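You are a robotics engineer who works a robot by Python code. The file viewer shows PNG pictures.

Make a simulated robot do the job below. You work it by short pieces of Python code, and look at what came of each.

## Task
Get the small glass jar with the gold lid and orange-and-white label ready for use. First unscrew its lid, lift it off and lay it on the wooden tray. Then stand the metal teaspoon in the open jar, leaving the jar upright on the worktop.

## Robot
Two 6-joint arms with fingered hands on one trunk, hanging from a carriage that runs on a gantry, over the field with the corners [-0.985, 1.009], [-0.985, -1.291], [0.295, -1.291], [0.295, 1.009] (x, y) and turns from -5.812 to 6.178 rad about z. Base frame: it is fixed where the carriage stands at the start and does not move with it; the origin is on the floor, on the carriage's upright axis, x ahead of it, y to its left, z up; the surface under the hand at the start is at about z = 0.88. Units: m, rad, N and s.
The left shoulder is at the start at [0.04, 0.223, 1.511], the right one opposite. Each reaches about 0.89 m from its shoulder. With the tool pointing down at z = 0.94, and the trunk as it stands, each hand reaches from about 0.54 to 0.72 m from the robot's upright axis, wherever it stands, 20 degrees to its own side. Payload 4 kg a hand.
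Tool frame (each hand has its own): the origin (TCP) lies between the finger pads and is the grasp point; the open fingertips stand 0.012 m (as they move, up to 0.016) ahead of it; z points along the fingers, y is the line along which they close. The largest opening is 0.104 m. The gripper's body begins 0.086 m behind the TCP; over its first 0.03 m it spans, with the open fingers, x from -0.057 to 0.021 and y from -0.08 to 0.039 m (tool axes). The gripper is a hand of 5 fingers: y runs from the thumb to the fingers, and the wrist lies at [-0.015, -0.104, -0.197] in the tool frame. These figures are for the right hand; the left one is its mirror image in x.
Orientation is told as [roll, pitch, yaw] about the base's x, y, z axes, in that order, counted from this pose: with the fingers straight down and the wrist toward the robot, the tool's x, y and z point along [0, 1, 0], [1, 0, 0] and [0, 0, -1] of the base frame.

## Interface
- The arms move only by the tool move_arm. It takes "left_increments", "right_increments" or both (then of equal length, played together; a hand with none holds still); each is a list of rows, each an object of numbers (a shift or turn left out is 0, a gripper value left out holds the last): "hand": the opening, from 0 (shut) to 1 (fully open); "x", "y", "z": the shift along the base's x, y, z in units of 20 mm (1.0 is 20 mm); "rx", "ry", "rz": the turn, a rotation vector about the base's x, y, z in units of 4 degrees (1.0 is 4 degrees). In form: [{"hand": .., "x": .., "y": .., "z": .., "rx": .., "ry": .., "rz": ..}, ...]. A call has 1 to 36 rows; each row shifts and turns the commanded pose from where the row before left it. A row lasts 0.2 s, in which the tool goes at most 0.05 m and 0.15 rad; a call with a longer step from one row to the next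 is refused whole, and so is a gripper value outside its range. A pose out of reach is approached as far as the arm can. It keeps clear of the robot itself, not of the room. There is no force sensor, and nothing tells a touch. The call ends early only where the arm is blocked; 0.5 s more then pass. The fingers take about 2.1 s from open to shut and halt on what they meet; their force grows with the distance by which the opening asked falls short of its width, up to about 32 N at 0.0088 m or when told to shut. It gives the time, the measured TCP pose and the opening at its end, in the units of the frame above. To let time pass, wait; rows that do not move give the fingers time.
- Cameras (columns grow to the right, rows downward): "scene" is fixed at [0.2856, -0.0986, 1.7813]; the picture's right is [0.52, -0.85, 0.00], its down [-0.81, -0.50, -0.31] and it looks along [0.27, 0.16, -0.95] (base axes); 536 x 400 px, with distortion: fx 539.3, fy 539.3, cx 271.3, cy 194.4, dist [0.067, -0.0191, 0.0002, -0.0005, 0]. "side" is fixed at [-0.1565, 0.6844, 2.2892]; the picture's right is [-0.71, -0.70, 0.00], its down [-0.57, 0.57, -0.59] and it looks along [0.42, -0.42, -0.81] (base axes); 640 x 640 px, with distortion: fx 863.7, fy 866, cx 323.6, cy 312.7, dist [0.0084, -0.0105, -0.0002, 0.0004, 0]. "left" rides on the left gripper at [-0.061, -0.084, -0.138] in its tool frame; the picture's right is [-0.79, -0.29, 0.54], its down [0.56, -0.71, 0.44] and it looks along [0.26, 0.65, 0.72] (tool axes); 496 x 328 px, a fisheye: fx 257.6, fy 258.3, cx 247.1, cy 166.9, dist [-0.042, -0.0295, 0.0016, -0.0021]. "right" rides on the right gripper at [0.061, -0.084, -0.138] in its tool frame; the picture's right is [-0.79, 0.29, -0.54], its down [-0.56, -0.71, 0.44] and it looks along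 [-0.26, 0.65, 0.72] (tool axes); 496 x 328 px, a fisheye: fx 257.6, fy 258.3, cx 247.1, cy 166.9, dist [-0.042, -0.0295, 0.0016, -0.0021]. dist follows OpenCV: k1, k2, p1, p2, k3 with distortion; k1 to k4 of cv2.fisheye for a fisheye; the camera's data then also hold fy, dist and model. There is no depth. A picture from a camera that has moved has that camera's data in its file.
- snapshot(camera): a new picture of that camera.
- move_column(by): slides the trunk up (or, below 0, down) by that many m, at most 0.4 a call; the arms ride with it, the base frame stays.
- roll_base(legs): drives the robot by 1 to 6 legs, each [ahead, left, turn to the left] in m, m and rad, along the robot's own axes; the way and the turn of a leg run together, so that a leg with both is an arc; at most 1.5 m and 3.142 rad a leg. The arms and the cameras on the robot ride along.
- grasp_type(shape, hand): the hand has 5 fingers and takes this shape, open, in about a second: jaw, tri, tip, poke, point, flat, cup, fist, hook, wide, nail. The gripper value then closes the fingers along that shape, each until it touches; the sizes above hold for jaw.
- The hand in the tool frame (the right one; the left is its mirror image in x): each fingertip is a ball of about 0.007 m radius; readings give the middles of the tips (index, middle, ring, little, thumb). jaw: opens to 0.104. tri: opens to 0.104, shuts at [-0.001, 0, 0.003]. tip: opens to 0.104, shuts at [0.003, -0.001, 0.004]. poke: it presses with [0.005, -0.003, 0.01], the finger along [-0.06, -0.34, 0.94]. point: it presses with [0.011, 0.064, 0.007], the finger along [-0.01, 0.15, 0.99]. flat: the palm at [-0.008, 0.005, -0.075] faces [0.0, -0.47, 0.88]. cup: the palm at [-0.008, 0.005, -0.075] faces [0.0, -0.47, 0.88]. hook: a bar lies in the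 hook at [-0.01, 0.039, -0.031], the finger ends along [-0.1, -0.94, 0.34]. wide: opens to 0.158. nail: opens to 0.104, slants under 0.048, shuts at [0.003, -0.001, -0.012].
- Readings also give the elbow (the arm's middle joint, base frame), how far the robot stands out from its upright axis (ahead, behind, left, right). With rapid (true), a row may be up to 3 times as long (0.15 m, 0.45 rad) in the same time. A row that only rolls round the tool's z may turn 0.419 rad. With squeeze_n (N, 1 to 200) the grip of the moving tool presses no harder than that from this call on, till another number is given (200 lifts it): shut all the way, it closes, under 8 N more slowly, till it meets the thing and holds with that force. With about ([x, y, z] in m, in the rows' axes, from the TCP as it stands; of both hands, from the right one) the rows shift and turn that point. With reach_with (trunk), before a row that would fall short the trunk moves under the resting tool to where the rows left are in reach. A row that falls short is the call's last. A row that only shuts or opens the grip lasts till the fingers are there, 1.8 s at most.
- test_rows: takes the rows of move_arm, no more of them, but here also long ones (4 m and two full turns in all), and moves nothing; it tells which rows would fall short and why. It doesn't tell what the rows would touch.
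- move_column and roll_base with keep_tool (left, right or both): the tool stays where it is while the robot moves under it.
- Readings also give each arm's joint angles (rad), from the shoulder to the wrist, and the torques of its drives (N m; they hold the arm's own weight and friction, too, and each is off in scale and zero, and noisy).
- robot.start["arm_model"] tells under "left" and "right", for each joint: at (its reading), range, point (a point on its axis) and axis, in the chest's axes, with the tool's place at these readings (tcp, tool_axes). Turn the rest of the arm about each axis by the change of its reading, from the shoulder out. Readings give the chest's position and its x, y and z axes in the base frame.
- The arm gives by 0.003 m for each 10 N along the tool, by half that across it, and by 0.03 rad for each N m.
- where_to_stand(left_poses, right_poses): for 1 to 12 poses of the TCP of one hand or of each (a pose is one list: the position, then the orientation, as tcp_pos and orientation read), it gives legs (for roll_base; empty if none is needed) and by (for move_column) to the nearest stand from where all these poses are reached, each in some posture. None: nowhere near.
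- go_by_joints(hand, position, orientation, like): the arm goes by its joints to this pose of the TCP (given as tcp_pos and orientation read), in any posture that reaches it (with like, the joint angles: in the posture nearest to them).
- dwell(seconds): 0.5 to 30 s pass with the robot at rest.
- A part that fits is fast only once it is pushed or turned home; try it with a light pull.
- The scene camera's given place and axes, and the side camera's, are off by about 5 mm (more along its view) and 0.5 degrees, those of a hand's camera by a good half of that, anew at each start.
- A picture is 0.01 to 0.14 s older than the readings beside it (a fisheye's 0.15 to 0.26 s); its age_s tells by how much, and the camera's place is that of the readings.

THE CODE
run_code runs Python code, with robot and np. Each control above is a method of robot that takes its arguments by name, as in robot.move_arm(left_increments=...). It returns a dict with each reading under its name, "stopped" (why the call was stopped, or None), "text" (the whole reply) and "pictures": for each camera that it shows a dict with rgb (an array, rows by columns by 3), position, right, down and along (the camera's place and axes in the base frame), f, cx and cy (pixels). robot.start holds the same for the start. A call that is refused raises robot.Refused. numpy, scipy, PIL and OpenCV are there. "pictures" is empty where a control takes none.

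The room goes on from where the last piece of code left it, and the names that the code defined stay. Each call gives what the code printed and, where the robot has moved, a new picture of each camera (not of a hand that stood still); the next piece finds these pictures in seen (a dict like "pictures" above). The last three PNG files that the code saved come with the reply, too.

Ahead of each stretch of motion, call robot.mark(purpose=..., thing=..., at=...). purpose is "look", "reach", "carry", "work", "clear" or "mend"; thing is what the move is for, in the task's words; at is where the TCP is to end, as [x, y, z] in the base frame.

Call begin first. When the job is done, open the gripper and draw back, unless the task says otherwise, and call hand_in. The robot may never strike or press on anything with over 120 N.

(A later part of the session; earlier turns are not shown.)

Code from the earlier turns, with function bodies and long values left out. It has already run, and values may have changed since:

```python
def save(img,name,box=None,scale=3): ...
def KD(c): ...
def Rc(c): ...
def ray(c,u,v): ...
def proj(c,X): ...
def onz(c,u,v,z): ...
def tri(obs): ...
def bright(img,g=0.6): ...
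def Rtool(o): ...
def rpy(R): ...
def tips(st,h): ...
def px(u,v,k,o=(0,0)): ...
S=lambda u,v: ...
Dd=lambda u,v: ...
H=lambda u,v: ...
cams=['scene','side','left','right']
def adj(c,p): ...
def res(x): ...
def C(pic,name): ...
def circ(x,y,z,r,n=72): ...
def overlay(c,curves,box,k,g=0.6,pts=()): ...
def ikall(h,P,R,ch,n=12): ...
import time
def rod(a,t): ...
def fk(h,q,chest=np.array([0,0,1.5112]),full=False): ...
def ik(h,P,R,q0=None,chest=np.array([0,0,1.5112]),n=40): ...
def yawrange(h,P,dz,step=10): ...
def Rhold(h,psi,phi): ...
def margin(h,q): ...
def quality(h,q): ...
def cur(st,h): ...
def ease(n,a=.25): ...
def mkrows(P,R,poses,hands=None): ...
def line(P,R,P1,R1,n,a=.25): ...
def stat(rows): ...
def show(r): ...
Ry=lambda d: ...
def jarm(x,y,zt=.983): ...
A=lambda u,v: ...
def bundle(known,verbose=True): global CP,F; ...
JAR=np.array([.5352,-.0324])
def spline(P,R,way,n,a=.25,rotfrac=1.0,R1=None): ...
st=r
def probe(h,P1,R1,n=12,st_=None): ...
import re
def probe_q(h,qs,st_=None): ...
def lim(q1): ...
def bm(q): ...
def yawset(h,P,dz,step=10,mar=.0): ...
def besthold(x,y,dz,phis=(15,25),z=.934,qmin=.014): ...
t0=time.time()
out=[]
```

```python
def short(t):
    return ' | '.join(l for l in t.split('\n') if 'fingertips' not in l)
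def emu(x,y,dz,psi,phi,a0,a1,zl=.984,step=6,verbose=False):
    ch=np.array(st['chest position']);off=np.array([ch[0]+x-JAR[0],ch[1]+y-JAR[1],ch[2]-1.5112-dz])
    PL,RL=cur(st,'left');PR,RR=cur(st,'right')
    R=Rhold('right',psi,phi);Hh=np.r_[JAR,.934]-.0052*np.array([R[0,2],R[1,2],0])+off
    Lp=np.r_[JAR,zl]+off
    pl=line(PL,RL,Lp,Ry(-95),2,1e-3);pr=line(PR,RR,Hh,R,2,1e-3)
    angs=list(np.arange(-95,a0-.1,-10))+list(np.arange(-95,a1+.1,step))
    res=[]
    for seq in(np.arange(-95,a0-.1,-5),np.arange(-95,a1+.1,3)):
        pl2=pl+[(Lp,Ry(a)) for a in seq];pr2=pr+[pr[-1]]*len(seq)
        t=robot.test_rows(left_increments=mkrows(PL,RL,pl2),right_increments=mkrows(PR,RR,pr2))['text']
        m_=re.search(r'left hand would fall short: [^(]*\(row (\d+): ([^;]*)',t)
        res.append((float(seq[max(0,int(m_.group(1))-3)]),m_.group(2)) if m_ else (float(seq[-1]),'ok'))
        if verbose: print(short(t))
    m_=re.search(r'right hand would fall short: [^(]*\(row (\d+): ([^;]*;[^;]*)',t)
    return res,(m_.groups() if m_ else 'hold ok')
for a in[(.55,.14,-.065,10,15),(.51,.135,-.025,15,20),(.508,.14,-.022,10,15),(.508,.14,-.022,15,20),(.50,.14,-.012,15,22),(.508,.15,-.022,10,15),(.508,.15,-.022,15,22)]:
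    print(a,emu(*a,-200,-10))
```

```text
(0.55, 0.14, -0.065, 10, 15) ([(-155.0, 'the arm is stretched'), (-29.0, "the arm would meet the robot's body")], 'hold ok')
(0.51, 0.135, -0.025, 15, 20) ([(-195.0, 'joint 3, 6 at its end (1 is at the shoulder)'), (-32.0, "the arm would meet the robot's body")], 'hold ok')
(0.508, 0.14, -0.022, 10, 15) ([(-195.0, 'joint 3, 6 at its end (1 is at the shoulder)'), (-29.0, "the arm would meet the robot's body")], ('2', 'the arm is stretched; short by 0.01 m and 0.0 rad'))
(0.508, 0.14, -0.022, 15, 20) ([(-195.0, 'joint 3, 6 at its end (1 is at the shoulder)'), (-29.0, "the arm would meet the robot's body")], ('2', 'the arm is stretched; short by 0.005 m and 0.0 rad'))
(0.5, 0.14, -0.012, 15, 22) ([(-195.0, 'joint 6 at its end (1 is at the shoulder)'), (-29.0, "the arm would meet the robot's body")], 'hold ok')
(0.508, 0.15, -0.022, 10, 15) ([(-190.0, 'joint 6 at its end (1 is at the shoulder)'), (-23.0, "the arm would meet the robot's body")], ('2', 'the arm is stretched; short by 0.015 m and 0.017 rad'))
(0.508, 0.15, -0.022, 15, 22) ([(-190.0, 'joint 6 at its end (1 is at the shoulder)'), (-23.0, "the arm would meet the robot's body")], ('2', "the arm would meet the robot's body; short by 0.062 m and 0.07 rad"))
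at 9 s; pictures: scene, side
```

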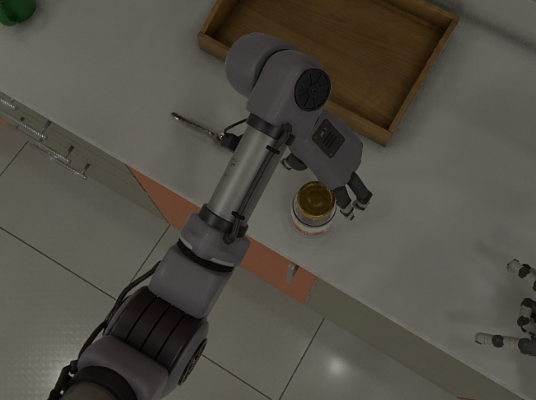

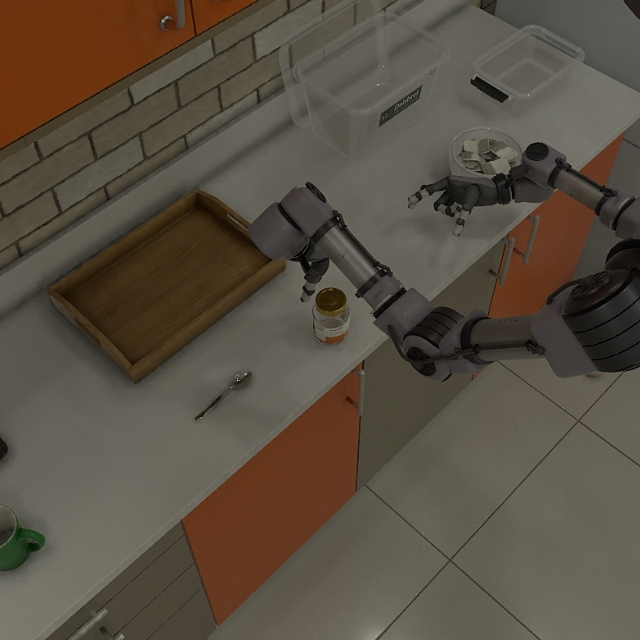

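```python
for x,y,dz in[(.505,.13,-.022),(.50,.13,-.018),(.495,.128,-.015),(.505,.125,-.026)]:
    ch=np.array([0,0,1.5112+dz]);print(x,y,dz)
    for zl in(.984,.988):
        q=[.6,-.1,0,1.1,.5,-1.4,-.9];o=[]
        for a in range(-35,-191,-5):
            q,e=ik('left',np.array([x,y,zl]),Ry(a),q,ch)
            if a in(-35,-40,-45,-135,-150,-165,-175,-180,-185): o.append((a,round(float(e),4),round(float(bm(q)),3),round(float(quality('left',q)),3),round(float(q[5]),2),round(float(q[6]),2)))
        print('  ',zl,o)
    for phi in(20,):
        o=[]
        for psi in(5,10,15,20):
            R=Rhold('right',psi,phi)
            q,e=ik('right',np.array([x,y,.93])-.0052*np.array([R[0,2],R[1,2],0]),R,[.5,-.25,0,.75,1.3,-.7,-.4],ch)
            o.append((psi,round(float(e),4),round(float(bm(q)),3),round(float(quality('right',q)),3)))
        print('  hold',phi,o)
```

```text
0.505 0.13 -0.022
   0.984 [(-35, 0.0, -0.021, 0.101, -1.28, -0.65), (-40, 0.0, 0.001, 0.102, -1.32, -0.72), (-45, 0.0, 0.022, 0.102, -1.36, -0.79), (-135, 0.0, 0.187, 0.059, -1.96, -2.16), (-150, 0.0, 0.183, 0.043, -1.97, -2.41), (-165, 0.0, 0.165, 0.028, -1.95, -2.65), (-175, 0.0, 0.147, 0.019, -1.92, -2.81), (-180, 0.0, 0.136, 0.016, -1.91, -2.88), (-185, 0.0, 0.122, 0.015, -1.9, -2.95)]
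   0.988 [(-35, 0.0, -0.024, 0.101, -1.29, -0.64), (-40, 0.0, -0.001, 0.101, -1.33, -0.72), (-45, 0.0, 0.02, 0.102, -1.37, -0.79), (-135, 0.0, 0.185, 0.061, -1.98, -2.15), (-150, 0.0, 0.179, 0.045, -1.99, -2.4), (-165, 0.0, 0.161, 0.031, -1.97, -2.65), (-175, 0.0, 0.142, 0.024, -1.95, -2.8), (-180, 0.0, 0.13, 0.021, -1.94, -2.88), (-185, 0.0, 0.117, 0.02, -1.93, -2.95)]
  hold 20 [(5, 0.0, -0.052, 0.036), (10, 0.0, -0.003, 0.028), (15, 0.0003, 0.093, 0.0), (20, 0.0111, 0.143, 0.015)]
0.5 0.13 -0.018
   0.984 [(-35, 0.0, -0.022, 0.101, -1.27, -0.65), (-40, 0.0, 0.001, 0.101, -1.31, -0.72), (-45, 0.0, 0.022, 0.102, -1.35, -0.8), (-135, 0.0, 0.178, 0.061, -1.97, -2.16), (-150, 0.0, 0.172, 0.046, -1.98, -2.41), (-165, 0.0, 0.157, 0.032, -1.96, -2.65), (-175, 0.0, 0.137, 0.025, -1.94, -2.81), (-180, 0.0, 0.125, 0.023, -1.93, -2.88), (-185, 0.0, 0.112, 0.022, -1.93, -2.96)]
   0.988 [(-35, 0.0, -0.024, 0.101, -1.28, -0.65), (-40, 0.0, -0.001, 0.101, -1.32, -0.72), (-45, 0.0, 0.02, 0.102, -1.36, -0.79), (-135, 0.0, 0.176, 0.063, -1.98, -2.15), (-150, 0.0, 0.169, 0.048, -2.0, -2.4), (-165, 0.0, 0.153, 0.035, -1.99, -2.65), (-175, 0.0, 0.132, 0.029, -1.97, -2.81), (-180, 0.0, 0.12, 0.027, -1.96, -2.88), (-185, 0.0, 0.107, 0.026, -1.96, -2.96)]
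  hold 20 [(5, 0.0, -0.052, 0.036), (10, 0.0, -0.005, 0.028), (15, 0.0002, 0.09, 0.0), (20, 0.0111, 0.138, 0.014)]
0.495 0.128 -0.015
   0.984 [(-35, 0.0, -0.028, 0.101, -1.26, -0.66), (-40, 0.0, -0.005, 0.101, -1.3, -0.73), (-45, 0.0, 0.016, 0.102, -1.35, -0.8), (-135, 0.0, 0.166, 0.064, -1.97, -2.15), (-150, 0.0, 0.158, 0.049, -1.99, -2.41), (-165, 0.0, 0.144, 0.036, -1.98, -2.65), (-175, 0.0, 0.125, 0.03, -1.96, -2.8), (-180, 0.0, 0.113, 0.028, -1.95, -2.88), (-185, 0.0, 0.099, 0.027, -1.95, -2.96)]
   0.988 [(-35, 0.0, -0.031, 0.1, -1.28, -0.65), (-40, 0.0, -0.008, 0.101, -1.32, -0.73), (-45, 0.0, 0.014, 0.101, -1.36, -0.8), (-135, 0.0, 0.164, 0.065, -1.98, -2.15), (-150, 0.0, 0.155, 0.051, -2.01, -2.4), (-165, 0.0, 0.139, 0.039, -2.0, -2.65), (-175, 0.0, 0.121, 0.034, -1.98, -2.8), (-180, 0.0, 0.108, 0.032, -1.98, -2.88), (-185, 0.0, 0.095, 0.031, -1.97, -2.96)]
  hold 20 [(5, 0.0, -0.051, 0.036), (10, 0.0, -0.01, 0.029), (15, 0.0001, 0.069, 0.009), (20, 0.0106, 0.131, 0.012)]
0.505 0.125 -0.026
   0.984 [(-35, 0.0, -0.038, 0.101, -1.29, -0.65), (-40, 0.0, -0.015, 0.101, -1.33, -0.72), (-45, 0.0, 0.006, 0.102, -1.37, -0.79), (-135, 0.0, 0.176, 0.06, -1.97, -2.14), (-150, 0.0, 0.172, 0.045, -1.99, -2.4), (-165, 0.0, 0.155, 0.03, -1.97, -2.64), (-175, 0.0, 0.136, 0.022, -1.94, -2.8), (-180, 0.0, 0.126, 0.019, -1.93, -2.87), (-185, 0.0, 0.113, 0.018, -1.92, -2.94)]
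   0.988 [(-35, 0.0, -0.041, 0.101, -1.3, -0.64), (-40, 0.0, -0.018, 0.101, -1.34, -0.72), (-45, 0.0, 0.004, 0.102, -1.38, -0.79), (-135, 0.0, 0.174, 0.062, -1.99, -2.14), (-150, 0.0, 0.169, 0.047, -2.0, -2.39), (-165, 0.0, 0.151, 0.033, -1.99, -2.64), (-175, 0.0, 0.131, 0.026, -1.97, -2.8), (-180, 0.0, 0.12, 0.024, -1.96, -2.87), (-185, 0.0, 0.107, 0.023, -1.95, -2.95)]
  hold 20 [(5, 0.0, -0.053, 0.039), (10, 0.0, -0.012, 0.033), (15, 0.0001, 0.056, 0.018), (20, 0.0081, 0.146, 0.013)]
at 9 s; pictures: none, as the robot has not moved
```

```python
robot.mark(purpose="reach",thing="small glass jar",at=[0.535,-0.037,0.93])
r=robot.roll_base(legs=[[0.047,0.0655,0]],keep_tool='left');print(r['stopped'],r['chest position'],r['left_tcp_pos'],r['right_tcp_pos'])
r=robot.move_column(by=0.039,keep_tool='both');show(r);st=r
PL,RL=cur(r,'left');PR,RR=cur(r,'right')
RH=Rhold('right',13,20);fw=np.array([RH[0,2],RH[1,2],0]);fw/=np.linalg.norm(fw)
HOLD=np.r_[JAR,.930]-.0052*fw
n=14
pR=spline(PR,RR,[HOLD-.07*fw+[0,0,.006],HOLD],n,.4,.65,RH)
pL=line(PL,RL,np.r_[JAR,1.006],Ry(-125),n,.3)
rl,rr_=mkrows(PL,RL,pL),mkrows(PR,RR,pR)
print(stat(rl),stat(rr_))
ch=np.array(r['chest position'])
for h,pp in(('left',pL),('right',pR)):
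    q=r[h+'_joint angles']
    for p,R in pp:
        q,e=ik(h,p,R,q,ch)
        if h=='right':print(p,round(e,4),round(bm(q),3),round(quality(h,q),3))
    print(h,q,e,fk(h,q,ch,full=True)[2][[3,5]])
print(robot.test_rows(left_increments=rl,right_increments=rr_)['text'])
```

```text
None [0.0295, -0.1515, 1.4453] [0.5365, -0.0301, 1.0406] [0.5821, -0.2676, 0.9808]
stopped None
  t 12.3
  left_tcp_pos [0.5359, -0.0289, 1.0407]
  left_orientation [0.005, -0.003, -1.659]
  left_width 0.1039
  left_shape tri
  left_fingertips [[-0.0105, 0.0573, 0.0028], [0.0096, 0.0586, 0.0032], [0.0261, -0.0073, -0.0553], [0.0414, -0.0097, -0.0622], [-0.0002, -0.0608, 0.0019]]
  left_joint angles [0.449, -0.113, 0.0, 1.496, 0.583, -1.909, -1.398]
  left_joint torques [16.47, -1.88, 0.06, 6.4, 0.03, 0.1, 0.17]
  left_elbow [0.2454, 0.0315, 1.1875]
  right_tcp_pos [0.5823, -0.2673, 0.981]
  right_orientation [1.308, -0.001, -0.003]
  right_width 0.1036
  right_shape tri
  right_fingertips [[0.0113, 0.0584, 0.0029], [-0.0101, 0.0593, 0.0045], [-0.0261, -0.0079, -0.0547], [-0.0424, -0.0101, -0.0621], [-0.0004, -0.0598, 0.0027]]
  right_joint angles [0.281, 0.155, 0.0, 1.096, 1.597, -0.958, -0.246]
  right_joint torques [8.09, 1.52, 0.47, 9.94, 0.84, 0.05, -0.11]
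  right_elbow [0.1938, -0.428, 1.1678]
  trunk travel left (down, up) [-0.658, 0.142]
  robot x, y, heading [0.0345, -0.1508, 0.0]
  chest position [0.0295, -0.1512, 1.4835]
(np.float64(0.0035560656574366), np.float64(0.053284801905518445)) (np.float64(0.02850883220687933), np.float64(0.04480041532513436))
left [ 0.6122 -0.1536  0.      1.1027  0.4794 -2.0071 -1.9293] 0.0006891047485512052 [[0.2897 0.0191 1.2226]
 [0.6074 0.0446 1.2033]]
[ 0.5819 -0.2649  0.98  ] 0.0 0.369 0.05
[ 0.5808 -0.2578  0.9771] 0.0001 0.357 0.05
[ 0.5789 -0.2458  0.9724] 0.0 0.337 0.049
[ 0.576  -0.2291  0.9662] 0.0 0.309 0.048
[ 0.5722 -0.2074  0.9589] 0.0 0.274 0.046
[ 0.5672 -0.1809  0.951 ] 0.0 0.234 0.044
[ 0.5619 -0.1537  0.9443] 0.0 0.199 0.041
[ 0.5564 -0.1263  0.939 ] 0.0 0.166 0.037
[ 0.5508 -0.0994  0.9352] 0.0 0.125 0.035
[ 0.5458 -0.0772  0.9328] 0.0 0.088 0.033
[ 0.5418 -0.0599  0.9312] 0.0 0.061 0.031
[ 0.5388 -0.0474  0.9304] 0.0002 0.041 0.03
[ 0.537  -0.04    0.9301] 0.0001 0.03 0.03
[ 0.5364 -0.0375  0.93  ] 0.0 0.027 0.029
right [ 0.4268 -0.2264  0.      0.7154  1.3159 -0.8865 -0.5229] 1.0383529380245112e-05 [[ 0.2358 -0.2969  1.1908]
 [ 0.4774 -0.2466  0.9834]]
every row is in reach
left fingertips at the last pose, as now bent (base frame): [[0.493, -0.074, 1.003], [0.51, -0.087, 1.002], [0.561, -0.043, 1.061], [0.575, -0.049, 1.068], [0.57, 0.016, 1.004]]
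right fingertips at the last pose, as now bent (base frame): [[0.591, -0.018, 0.939], [0.593, -0.024, 0.919], [0.542, -0.098, 0.924], [0.543, -0.111, 0.911], [0.477, -0.049, 0.929]]
at 12 s; pictures: scene, right, side
```

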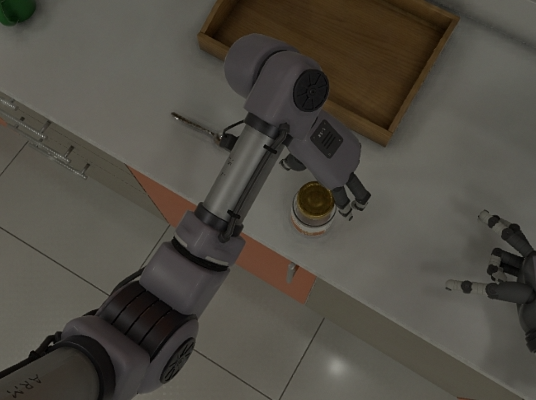

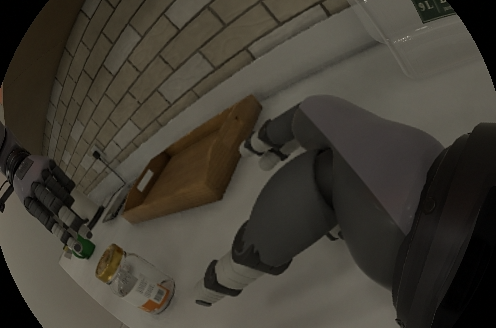

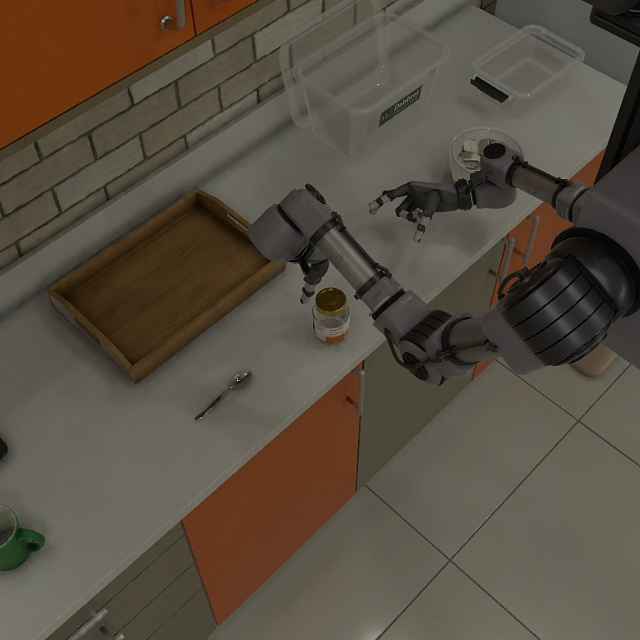

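```python
RH=Rhold('right',14,20);fw=np.array([RH[0,2],RH[1,2],0]);fw/=np.linalg.norm(fw)
HOLD=np.r_[JAR,.930]-.0052*fw
pR=spline(PR,RR,[HOLD-.07*fw+[0,0,.006],HOLD],n,.4,.65,RH)
pL=line(PL,RL,np.r_[JAR,1.006],Ry(-117),n,.3)
rl,rr_=mkrows(PL,RL,pL),mkrows(PR,RR,pR)
t=robot.test_rows(left_increments=rl,right_increments=rr_)['text'];print(short(t))
if 'every row' in t:
    robot.mark(purpose="reach",thing="small glass jar",at=HOLD.round(4).tolist())
    r=robot.move_arm(left_increments=rl,right_increments=rr_);show(r);st=r
    pc={c:robot.snapshot(camera=c)['pictures'][c] for c in cams}
    m=jarm(*JAR,.984)
    overlay(C(pc['right'],'right'),m,(100,80,380,328),4,pts=tips(r,'right')).save('a.png')
    overlay(C(pc['left'],'left'),m,(150,60,420,328),4,pts=tips(r,'left')).save('b.png')
    overlay(C(pc['side'],'side'),m,(280,240,420,360),8,pts=tips(r,'right')).save('c.png')
```

```text
every row is in reach
stopped None
  t 15.6
  left_tcp_pos [0.5364, -0.0335, 1.0075]
  left_orientation [-0.004, 0.001, -2.041]
  left_width 0.1039
  left_shape tri
  left_fingertips [[-0.0105, 0.0573, 0.0028], [0.0096, 0.0586, 0.0032], [0.0261, -0.0073, -0.0553], [0.0414, -0.0097, -0.0622], [-0.0002, -0.0608, 0.0019]]
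  left_joint angles [0.567, -0.138, 0.0, 1.187, 0.52, -1.97, -1.794]
  left_joint torques [17.01, -1.47, -0.02, 6.25, -0.05, -0.1, 0.17]
  left_elbow [0.2793, 0.0243, 1.2143]
  right_tcp_pos [0.5357, -0.037, 0.9296]
  right_orientation [1.219, 0.002, 0.246]
  right_width 0.1036
  right_shape tri
  right_fingertips [[0.0113, 0.0584, 0.0029], [-0.0101, 0.0593, 0.0045], [-0.0261, -0.0079, -0.0547], [-0.0424, -0.0101, -0.0621], [-0.0004, -0.0598, 0.0027]]
  right_joint angles [0.452, -0.223, 0.0, 0.674, 1.323, -0.901, -0.541]
  right_joint torques [9.47, -5.55, 0.4, 7.98, 1.06, -0.36, -0.11]
  right_elbow [0.2432, -0.2986, 1.1968]
  left joints allow a turn about the tool's z of [0.175, -1.047]
  right joints allow a turn about the tool's z of [0.0, 0.0]
  trunk travel left (down, up) [-0.658, 0.142]
  robot x, y, heading [0.0345, -0.1508, 0.0]
  chest position [0.0295, -0.1512, 1.4835]
at 16 s; pictures: scene, right, left, side, a.png, b.png, c.png
```

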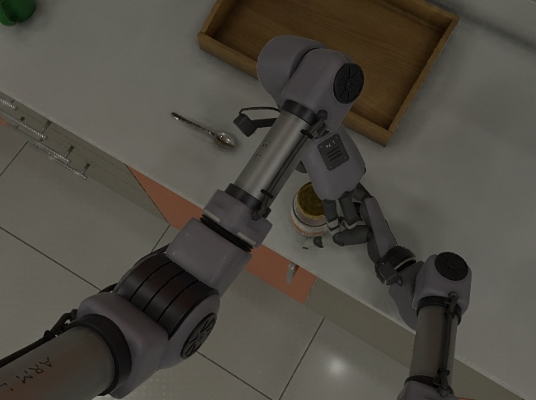

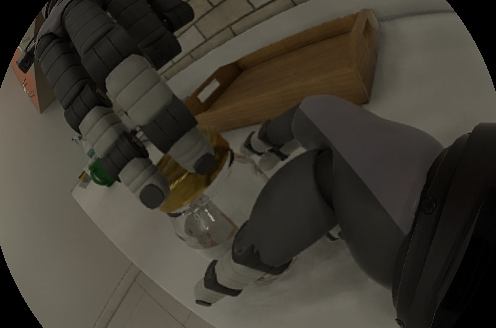

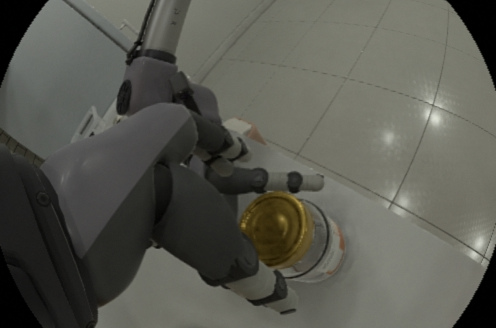

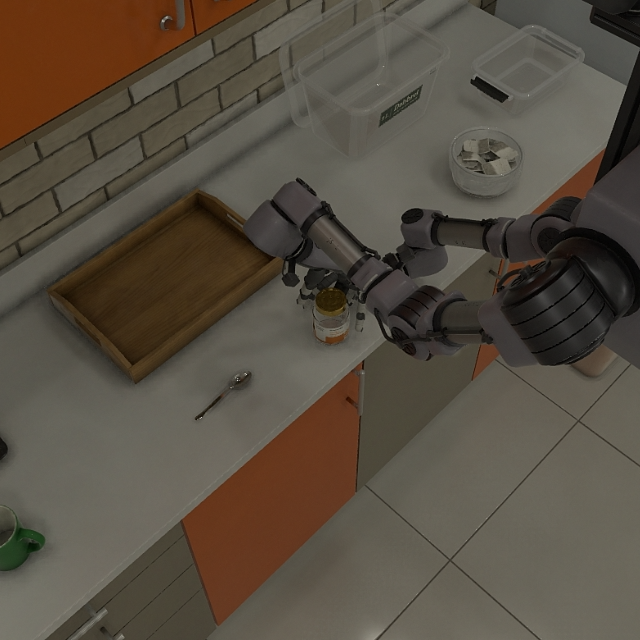

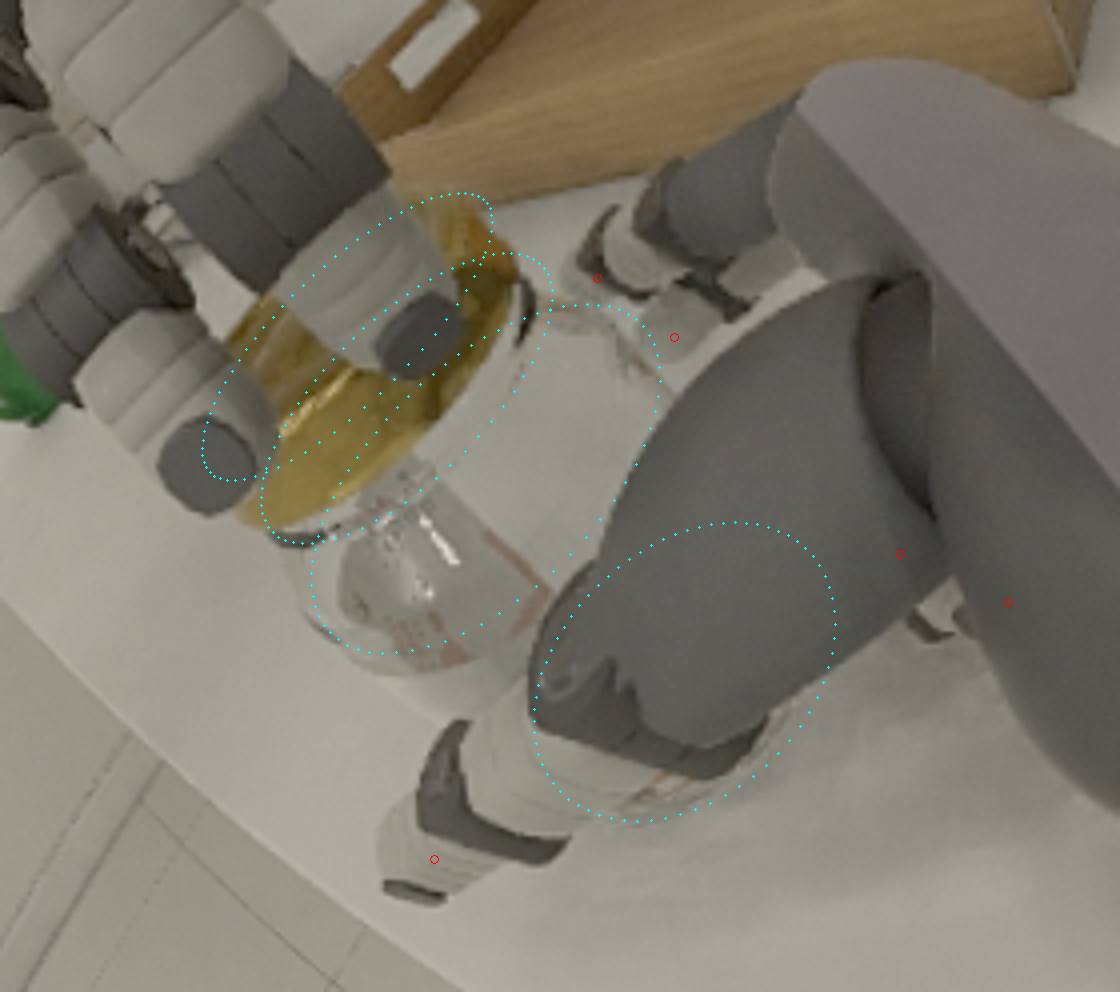

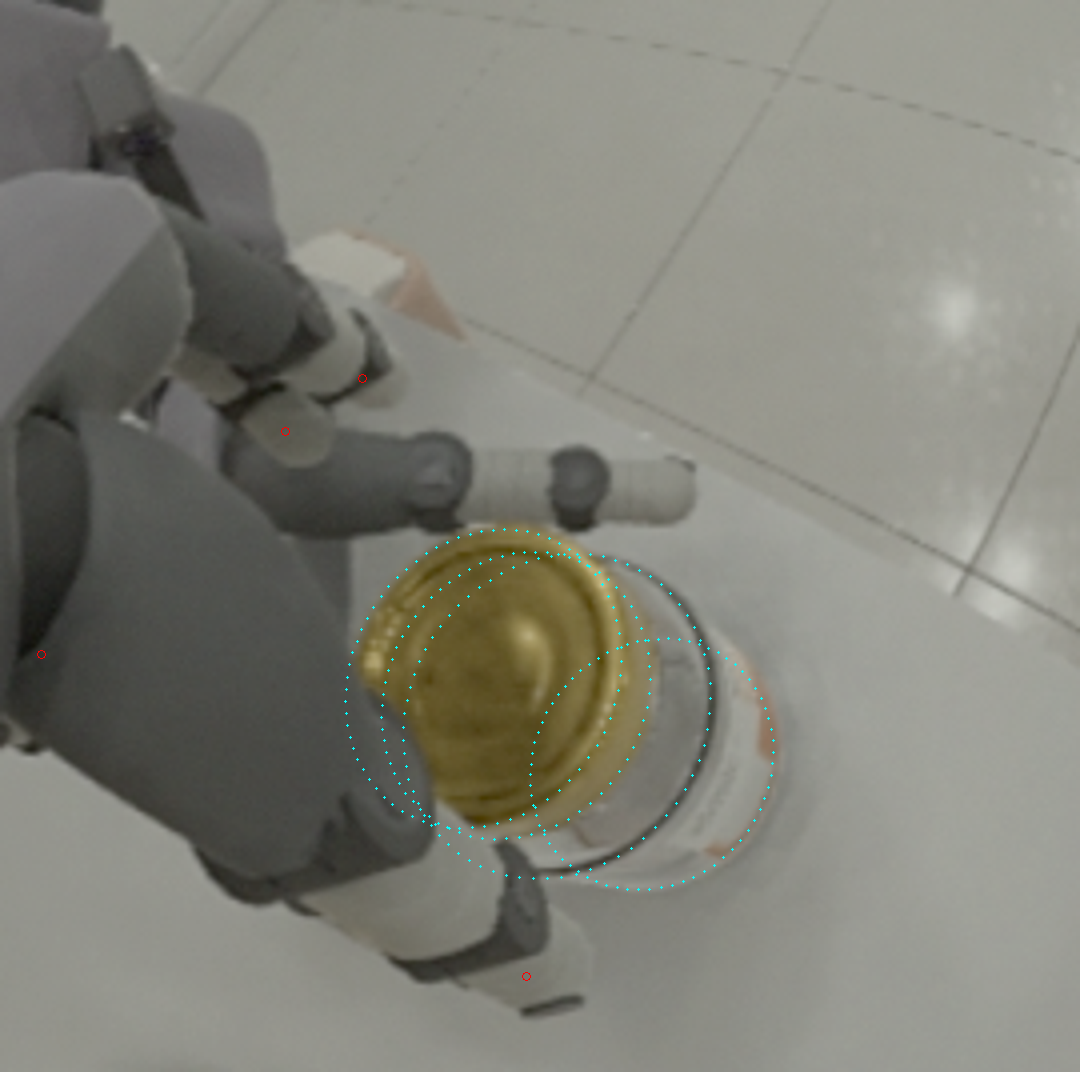

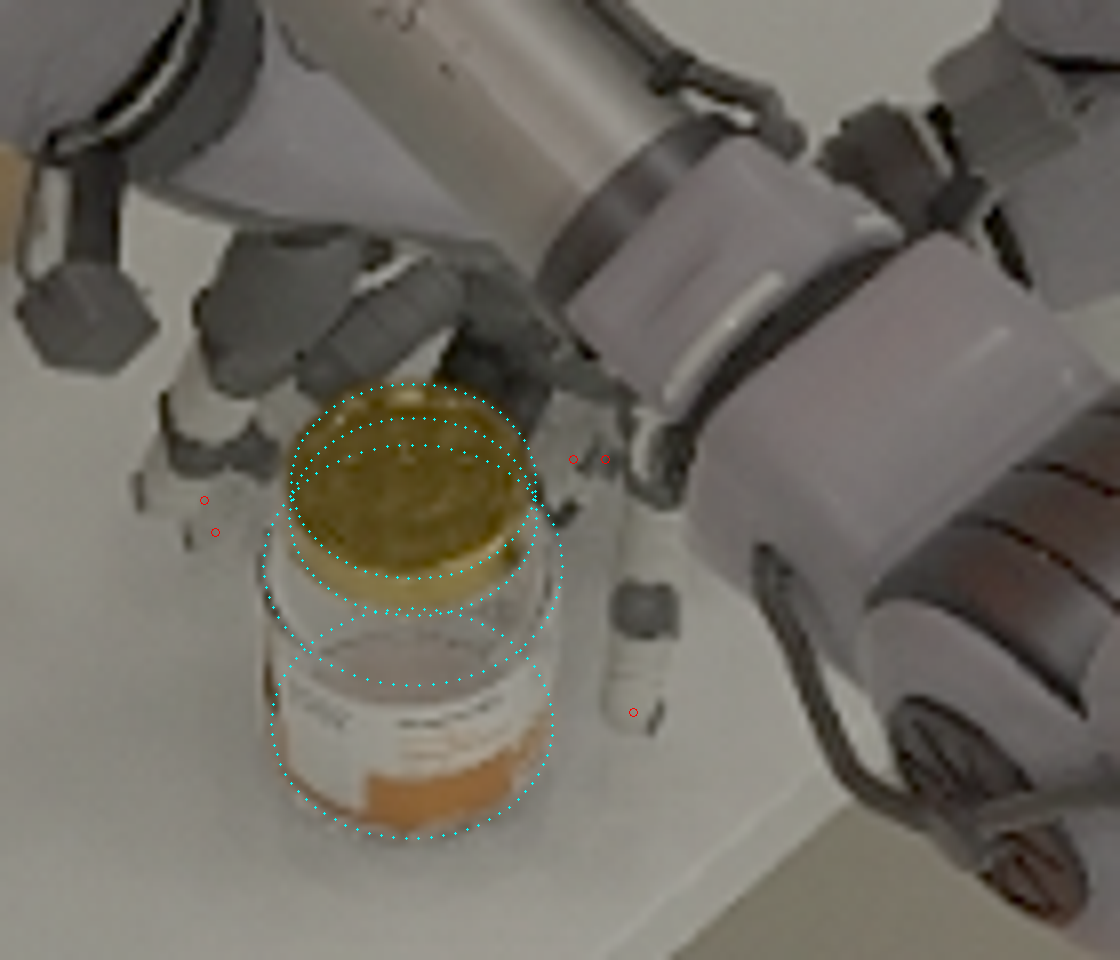

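```python
robot.mark(purpose="work",thing="hold the small glass jar",at=HOLD.round(4).tolist())
r=robot.move_arm(right_increments=[{'hand':0.55}]);show(r);st=r
pc={c:robot.snapshot(camera=c)['pictures'][c] for c in cams}
print(tips(r,'right'))
overlay(C(pc['right'],'right'),m,(100,80,380,328),4,pts=tips(r,'right')).save('a.png')
overlay(C(pc['left'],'left'),m,(200,140,380,310),6,pts=tips(r,'left')).save('b.png')
overlay(C(pc['side'],'side'),m,(290,270,380,360),10,pts=tips(r,'right')).save('c.png')
```

```text
stopped None
  t 17.3
  left_tcp_pos [0.5363, -0.0333, 1.0074]
  left_orientation [-0.006, 0.001, -2.041]
  left_width 0.1039
  left_shape tri
  left_fingertips [[-0.0105, 0.0573, 0.0028], [0.0096, 0.0586, 0.0032], [0.0261, -0.0073, -0.0553], [0.0414, -0.0097, -0.0622], [-0.0002, -0.0608, 0.0019]]
  left_joint angles [0.565, -0.138, 0.0, 1.187, 0.52, -1.97, -1.794]
  left_joint torques [17.16, -2.02, -0.05, 6.33, -0.04, -0.14, 0.15]
  left_elbow [0.2793, 0.0243, 1.2143]
  right_tcp_pos [0.5356, -0.037, 0.9297]
  right_orientation [1.221, 0.004, 0.246]
  right_width 0.0573
  right_shape tri
  right_fingertips [[0.0087, 0.0387, 0.0045], [-0.0093, 0.0398, 0.0041], [-0.026, -0.0076, -0.0605], [-0.042, -0.0094, -0.0673], [0.0007, -0.0379, 0.0026]]
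  right_joint angles [0.45, -0.223, 0.0, 0.675, 1.323, -0.901, -0.539]
  right_joint torques [8.96, -5.7, -0.17, 8.73, 0.74, -0.09, -0.18]
  right_elbow [0.2432, -0.2986, 1.1968]
  right joints allow a turn about the tool's z of [0.0, 0.0]
  trunk travel left (down, up) [-0.658, 0.142]
  robot x, y, heading [0.0345, -0.1508, 0.0]
  chest position [0.0295, -0.1512, 1.4835]
[[ 0.5714 -0.0206  0.9362]
 [ 0.574  -0.0267  0.9194]
 [ 0.5442 -0.1026  0.926 ]
 [ 0.5453 -0.1146  0.9133]
 [ 0.4982 -0.0436  0.9296]]
at 17 s; pictures: scene, right, side, a.png, b.png, c.png
```

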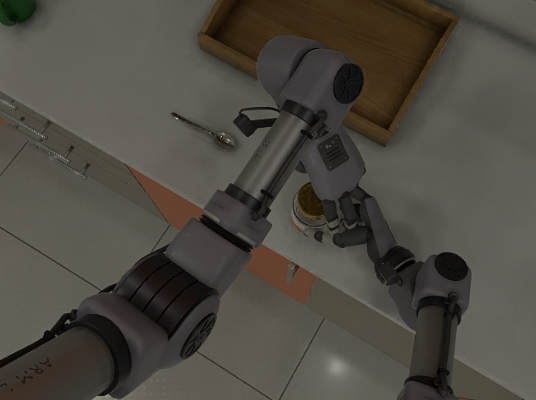

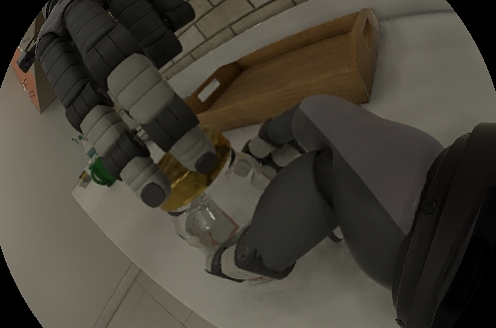

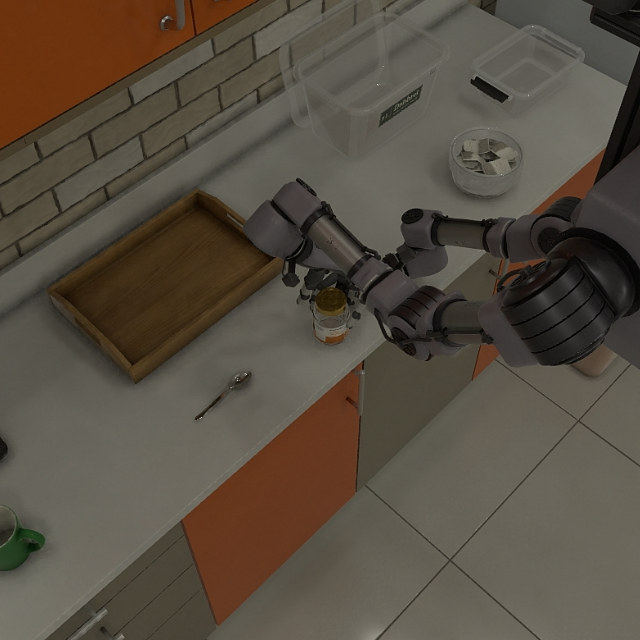

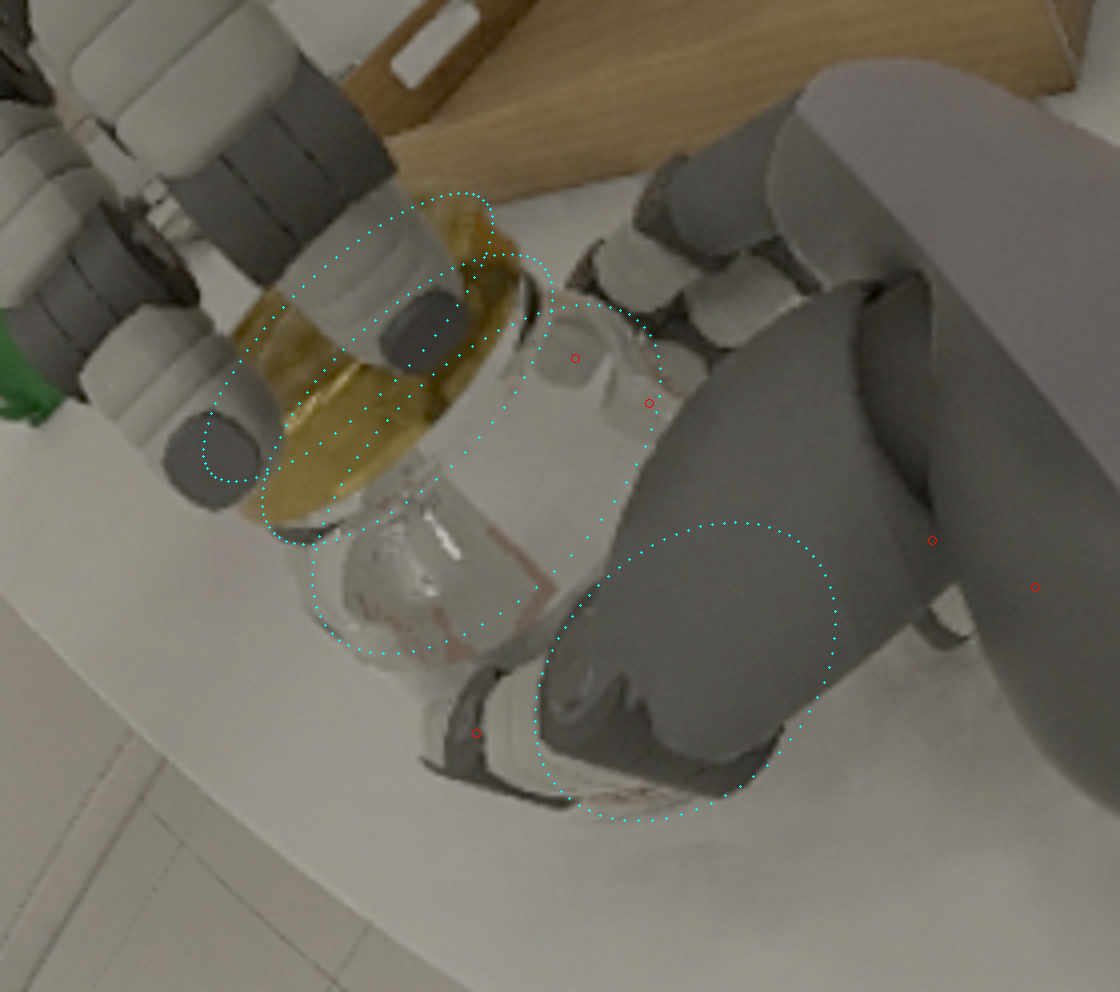

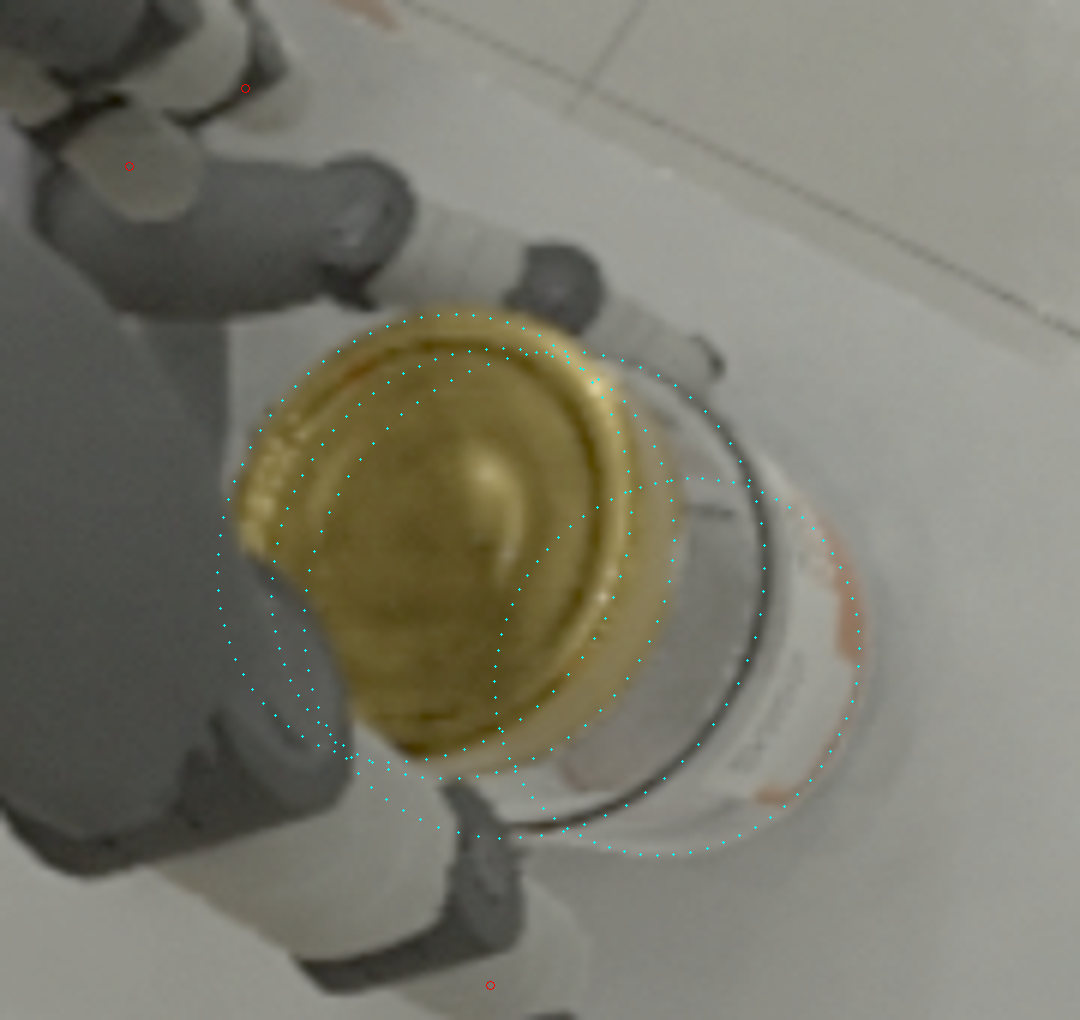

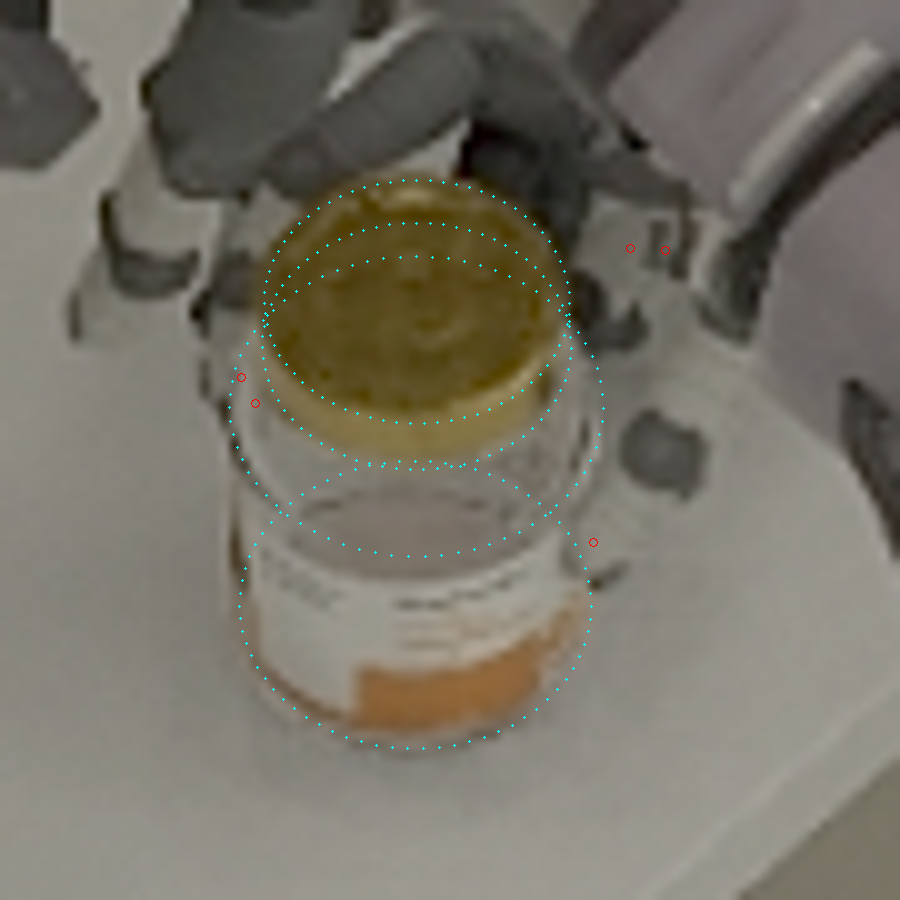

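```python
PL,RL=cur(st,'left')
n=10;u=ease(n,.3)
ZL=.982
pL=[(PL+(np.r_[JAR,ZL]-PL)*min(1,(k/0.6))**1.0,Ry(-117+(-180+117)*k)) for k in u]
rl=mkrows(PL,RL,pL,[.8]+[None]*(n-1))
rr_=[{'hand':0.0}]+[{'x':0.0}]*(n-1)
print(stat(rl))
ch=np.array(st['chest position']);q=st['left_joint angles']
for p,R in pL:
    q,e=ik('left',p,R,q,ch);print(p,round(e,4),q.round(2),round(quality('left',q),3))
full=pL+[(np.r_[JAR,ZL+.002*k],Ry(-180+135*k)) for k in np.linspace(0,1,20)[1:]]
print(short(robot.test_rows(left_increments=mkrows(PL,RL,full))['text']))
t=robot.test_rows(left_increments=rl,right_increments=rr_)['text'];print(short(t))
```

```text
(np.float64(0.006057061284154223), np.float64(0.15707963267948966))
[ 0.5363 -0.0333  1.0064] 0.0001 [ 0.58 -0.14  0.    1.17  0.51 -1.98 -1.82] 0.085
[ 0.5361 -0.0332  1.0034] 0.0 [ 0.61 -0.15  0.    1.11  0.49 -1.99 -1.9 ] 0.079
[ 0.5359 -0.033   0.9983] 0.0 [ 0.65 -0.16  0.    1.01  0.44 -2.   -2.04] 0.07
[ 0.5356 -0.0328  0.9923] 0.0001 [ 0.7  -0.18  0.    0.88  0.37 -2.01 -2.2 ] 0.059
[ 0.5354 -0.0326  0.9862] 0.0 [ 0.76 -0.2   0.    0.74  0.29 -1.99 -2.36] 0.047
[ 0.5352 -0.0324  0.982 ] 0.0 [ 0.82 -0.22  0.    0.6   0.21 -1.96 -2.52] 0.035
[ 0.5352 -0.0324  0.982 ] 0.0 [ 0.86 -0.25  0.    0.48  0.13 -1.94 -2.66] 0.025
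[ 0.5352 -0.0324  0.982 ] 0.0 [ 0.9  -0.27  0.    0.39  0.06 -1.92 -2.77] 0.018
[ 0.5352 -0.0324  0.982 ] 0.0 [ 0.92 -0.28  0.    0.34  0.01 -1.9  -2.84] 0.014
[ 0.5352 -0.0324  0.982 ] 0.0 [ 0.93 -0.28  0.    0.32  0.   -1.9  -2.86] 0.013
left hand would fall short: row 29 (row 29: the arm would meet the robot's body; short by 0.0 m and 0.087 rad; another posture of the arm reaches the last pose; with reach_with the robot looks for a place from which the rows are in reach)
every row is in reach
at 17 s; pictures: scene, side
```

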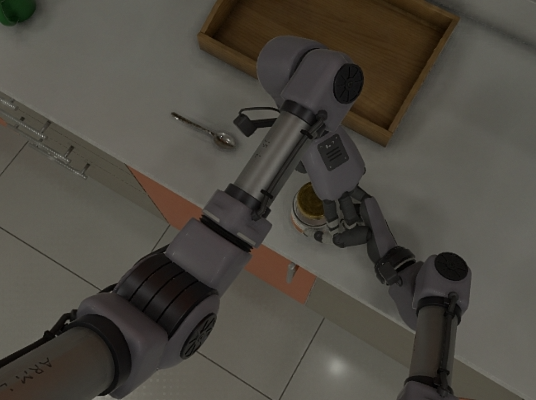

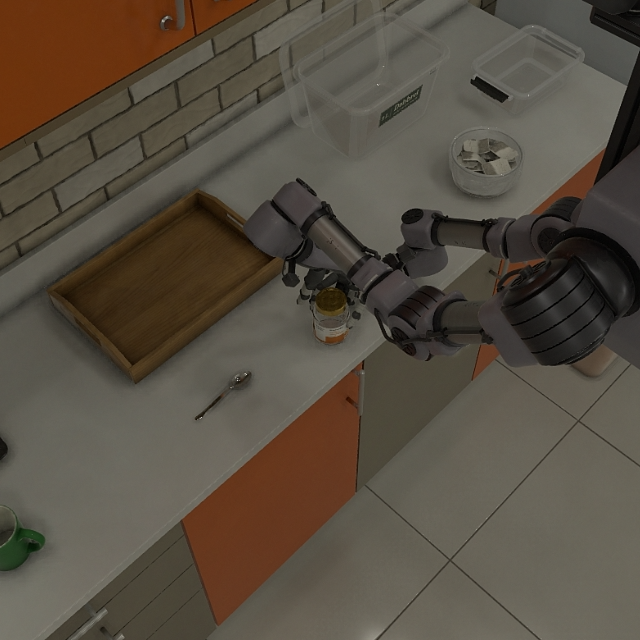

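```python
n=11;u=ease(n,.3)
pL=[(PL+(np.r_[JAR,ZL]-PL)*min(1,(k/0.55)),Ry(-117+(-178+117)*k)) for k in u]
rl=mkrows(PL,RL,pL,[.8]+[None]*(n-1))
rr_=[{'hand':0.0}]+[{'x':0.0}]*(n-1)
print(stat(rl))
robot.mark(purpose="reach",thing="gold lid",at=[*JAR.tolist(),ZL])
r=robot.move_arm(left_increments=rl,right_increments=rr_);show(r);st=r
def look(): return {c:robot.snapshot(camera=c)['pictures'][c] for c in cams}
pc=look()
print(tips(r,'right'),tips(r,'left'))
overlay(C(pc['right'],'right'),m,(100,80,380,328),4,pts=tips(r,'left')).save('a.png')
overlay(C(pc['left'],'left'),m,(170,110,380,320),5,pts=tips(r,'left')).save('b.png')
overlay(C(pc['side'],'side'),m,(290,270,380,360),10,pts=tips(r,'left')).save('c.png')
```

```text
(np.float64(0.005985749212922306), np.float64(0.13777838554753477))
stopped None
  t 19.9
  left_tcp_pos [0.5346, -0.0332, 0.9813]
  left_orientation [0.009, -0.001, -3.109]
  left_width 0.0832
  left_shape tri
  left_fingertips [[-0.0098, 0.0483, 0.0038], [0.0097, 0.0485, 0.004], [0.0259, -0.0086, -0.0546], [0.0427, -0.0087, -0.0619], [0.0003, -0.049, 0.0034]]
  left_joint angles [0.892, -0.272, 0.0, 0.391, 0.021, -1.923, -2.838]
  left_joint torques [20.03, -2.56, 0.06, 5.12, -0.53, -0.56, 0.21]
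  left_elbow [0.3483, -0.0211, 1.3002]
  right_tcp_pos [0.5359, -0.037, 0.9298]
  right_orientation [1.221, 0.004, 0.246]
  right_width 0.0535
  right_shape tri
  right_fingertips [[0.0087, 0.0387, 0.0045], [-0.0093, 0.0398, 0.0041], [-0.0267, -0.0047, -0.0645], [-0.0433, -0.0077, -0.0692], [0.0008, -0.0388, 0.0027]]
  right_joint angles [0.45, -0.225, 0.0, 0.675, 1.321, -0.901, -0.539]
  right_joint torques [8.6, -5.1, -0.28, 8.58, 0.71, -0.42, -0.2]
  right_elbow [0.2432, -0.2986, 1.1968]
  left joints allow a turn about the tool's z of [0.175, -2.094]
  right joints allow a turn about the tool's z of [0.0, 0.0]
  trunk travel left (down, up) [-0.658, 0.142]
  robot x, y, heading [0.0345, -0.1508, 0.0]
  chest position [0.0296, -0.1512, 1.4835]
[[ 0.5717 -0.0206  0.9363]
 [ 0.5743 -0.0267  0.9195]
 [ 0.5483 -0.1058  0.9268]
 [ 0.5478 -0.1163  0.9129]
 [ 0.4976 -0.0437  0.9298]] [[ 0.486  -0.025   0.9775]
 [ 0.4864 -0.0445  0.9774]
 [ 0.5441 -0.0583  1.0361]
 [ 0.5447 -0.075   1.0436]
 [ 0.5836 -0.0319  0.9779]]
at 20 s; pictures: scene, right, left, side, a.png, b.png, c.png
```

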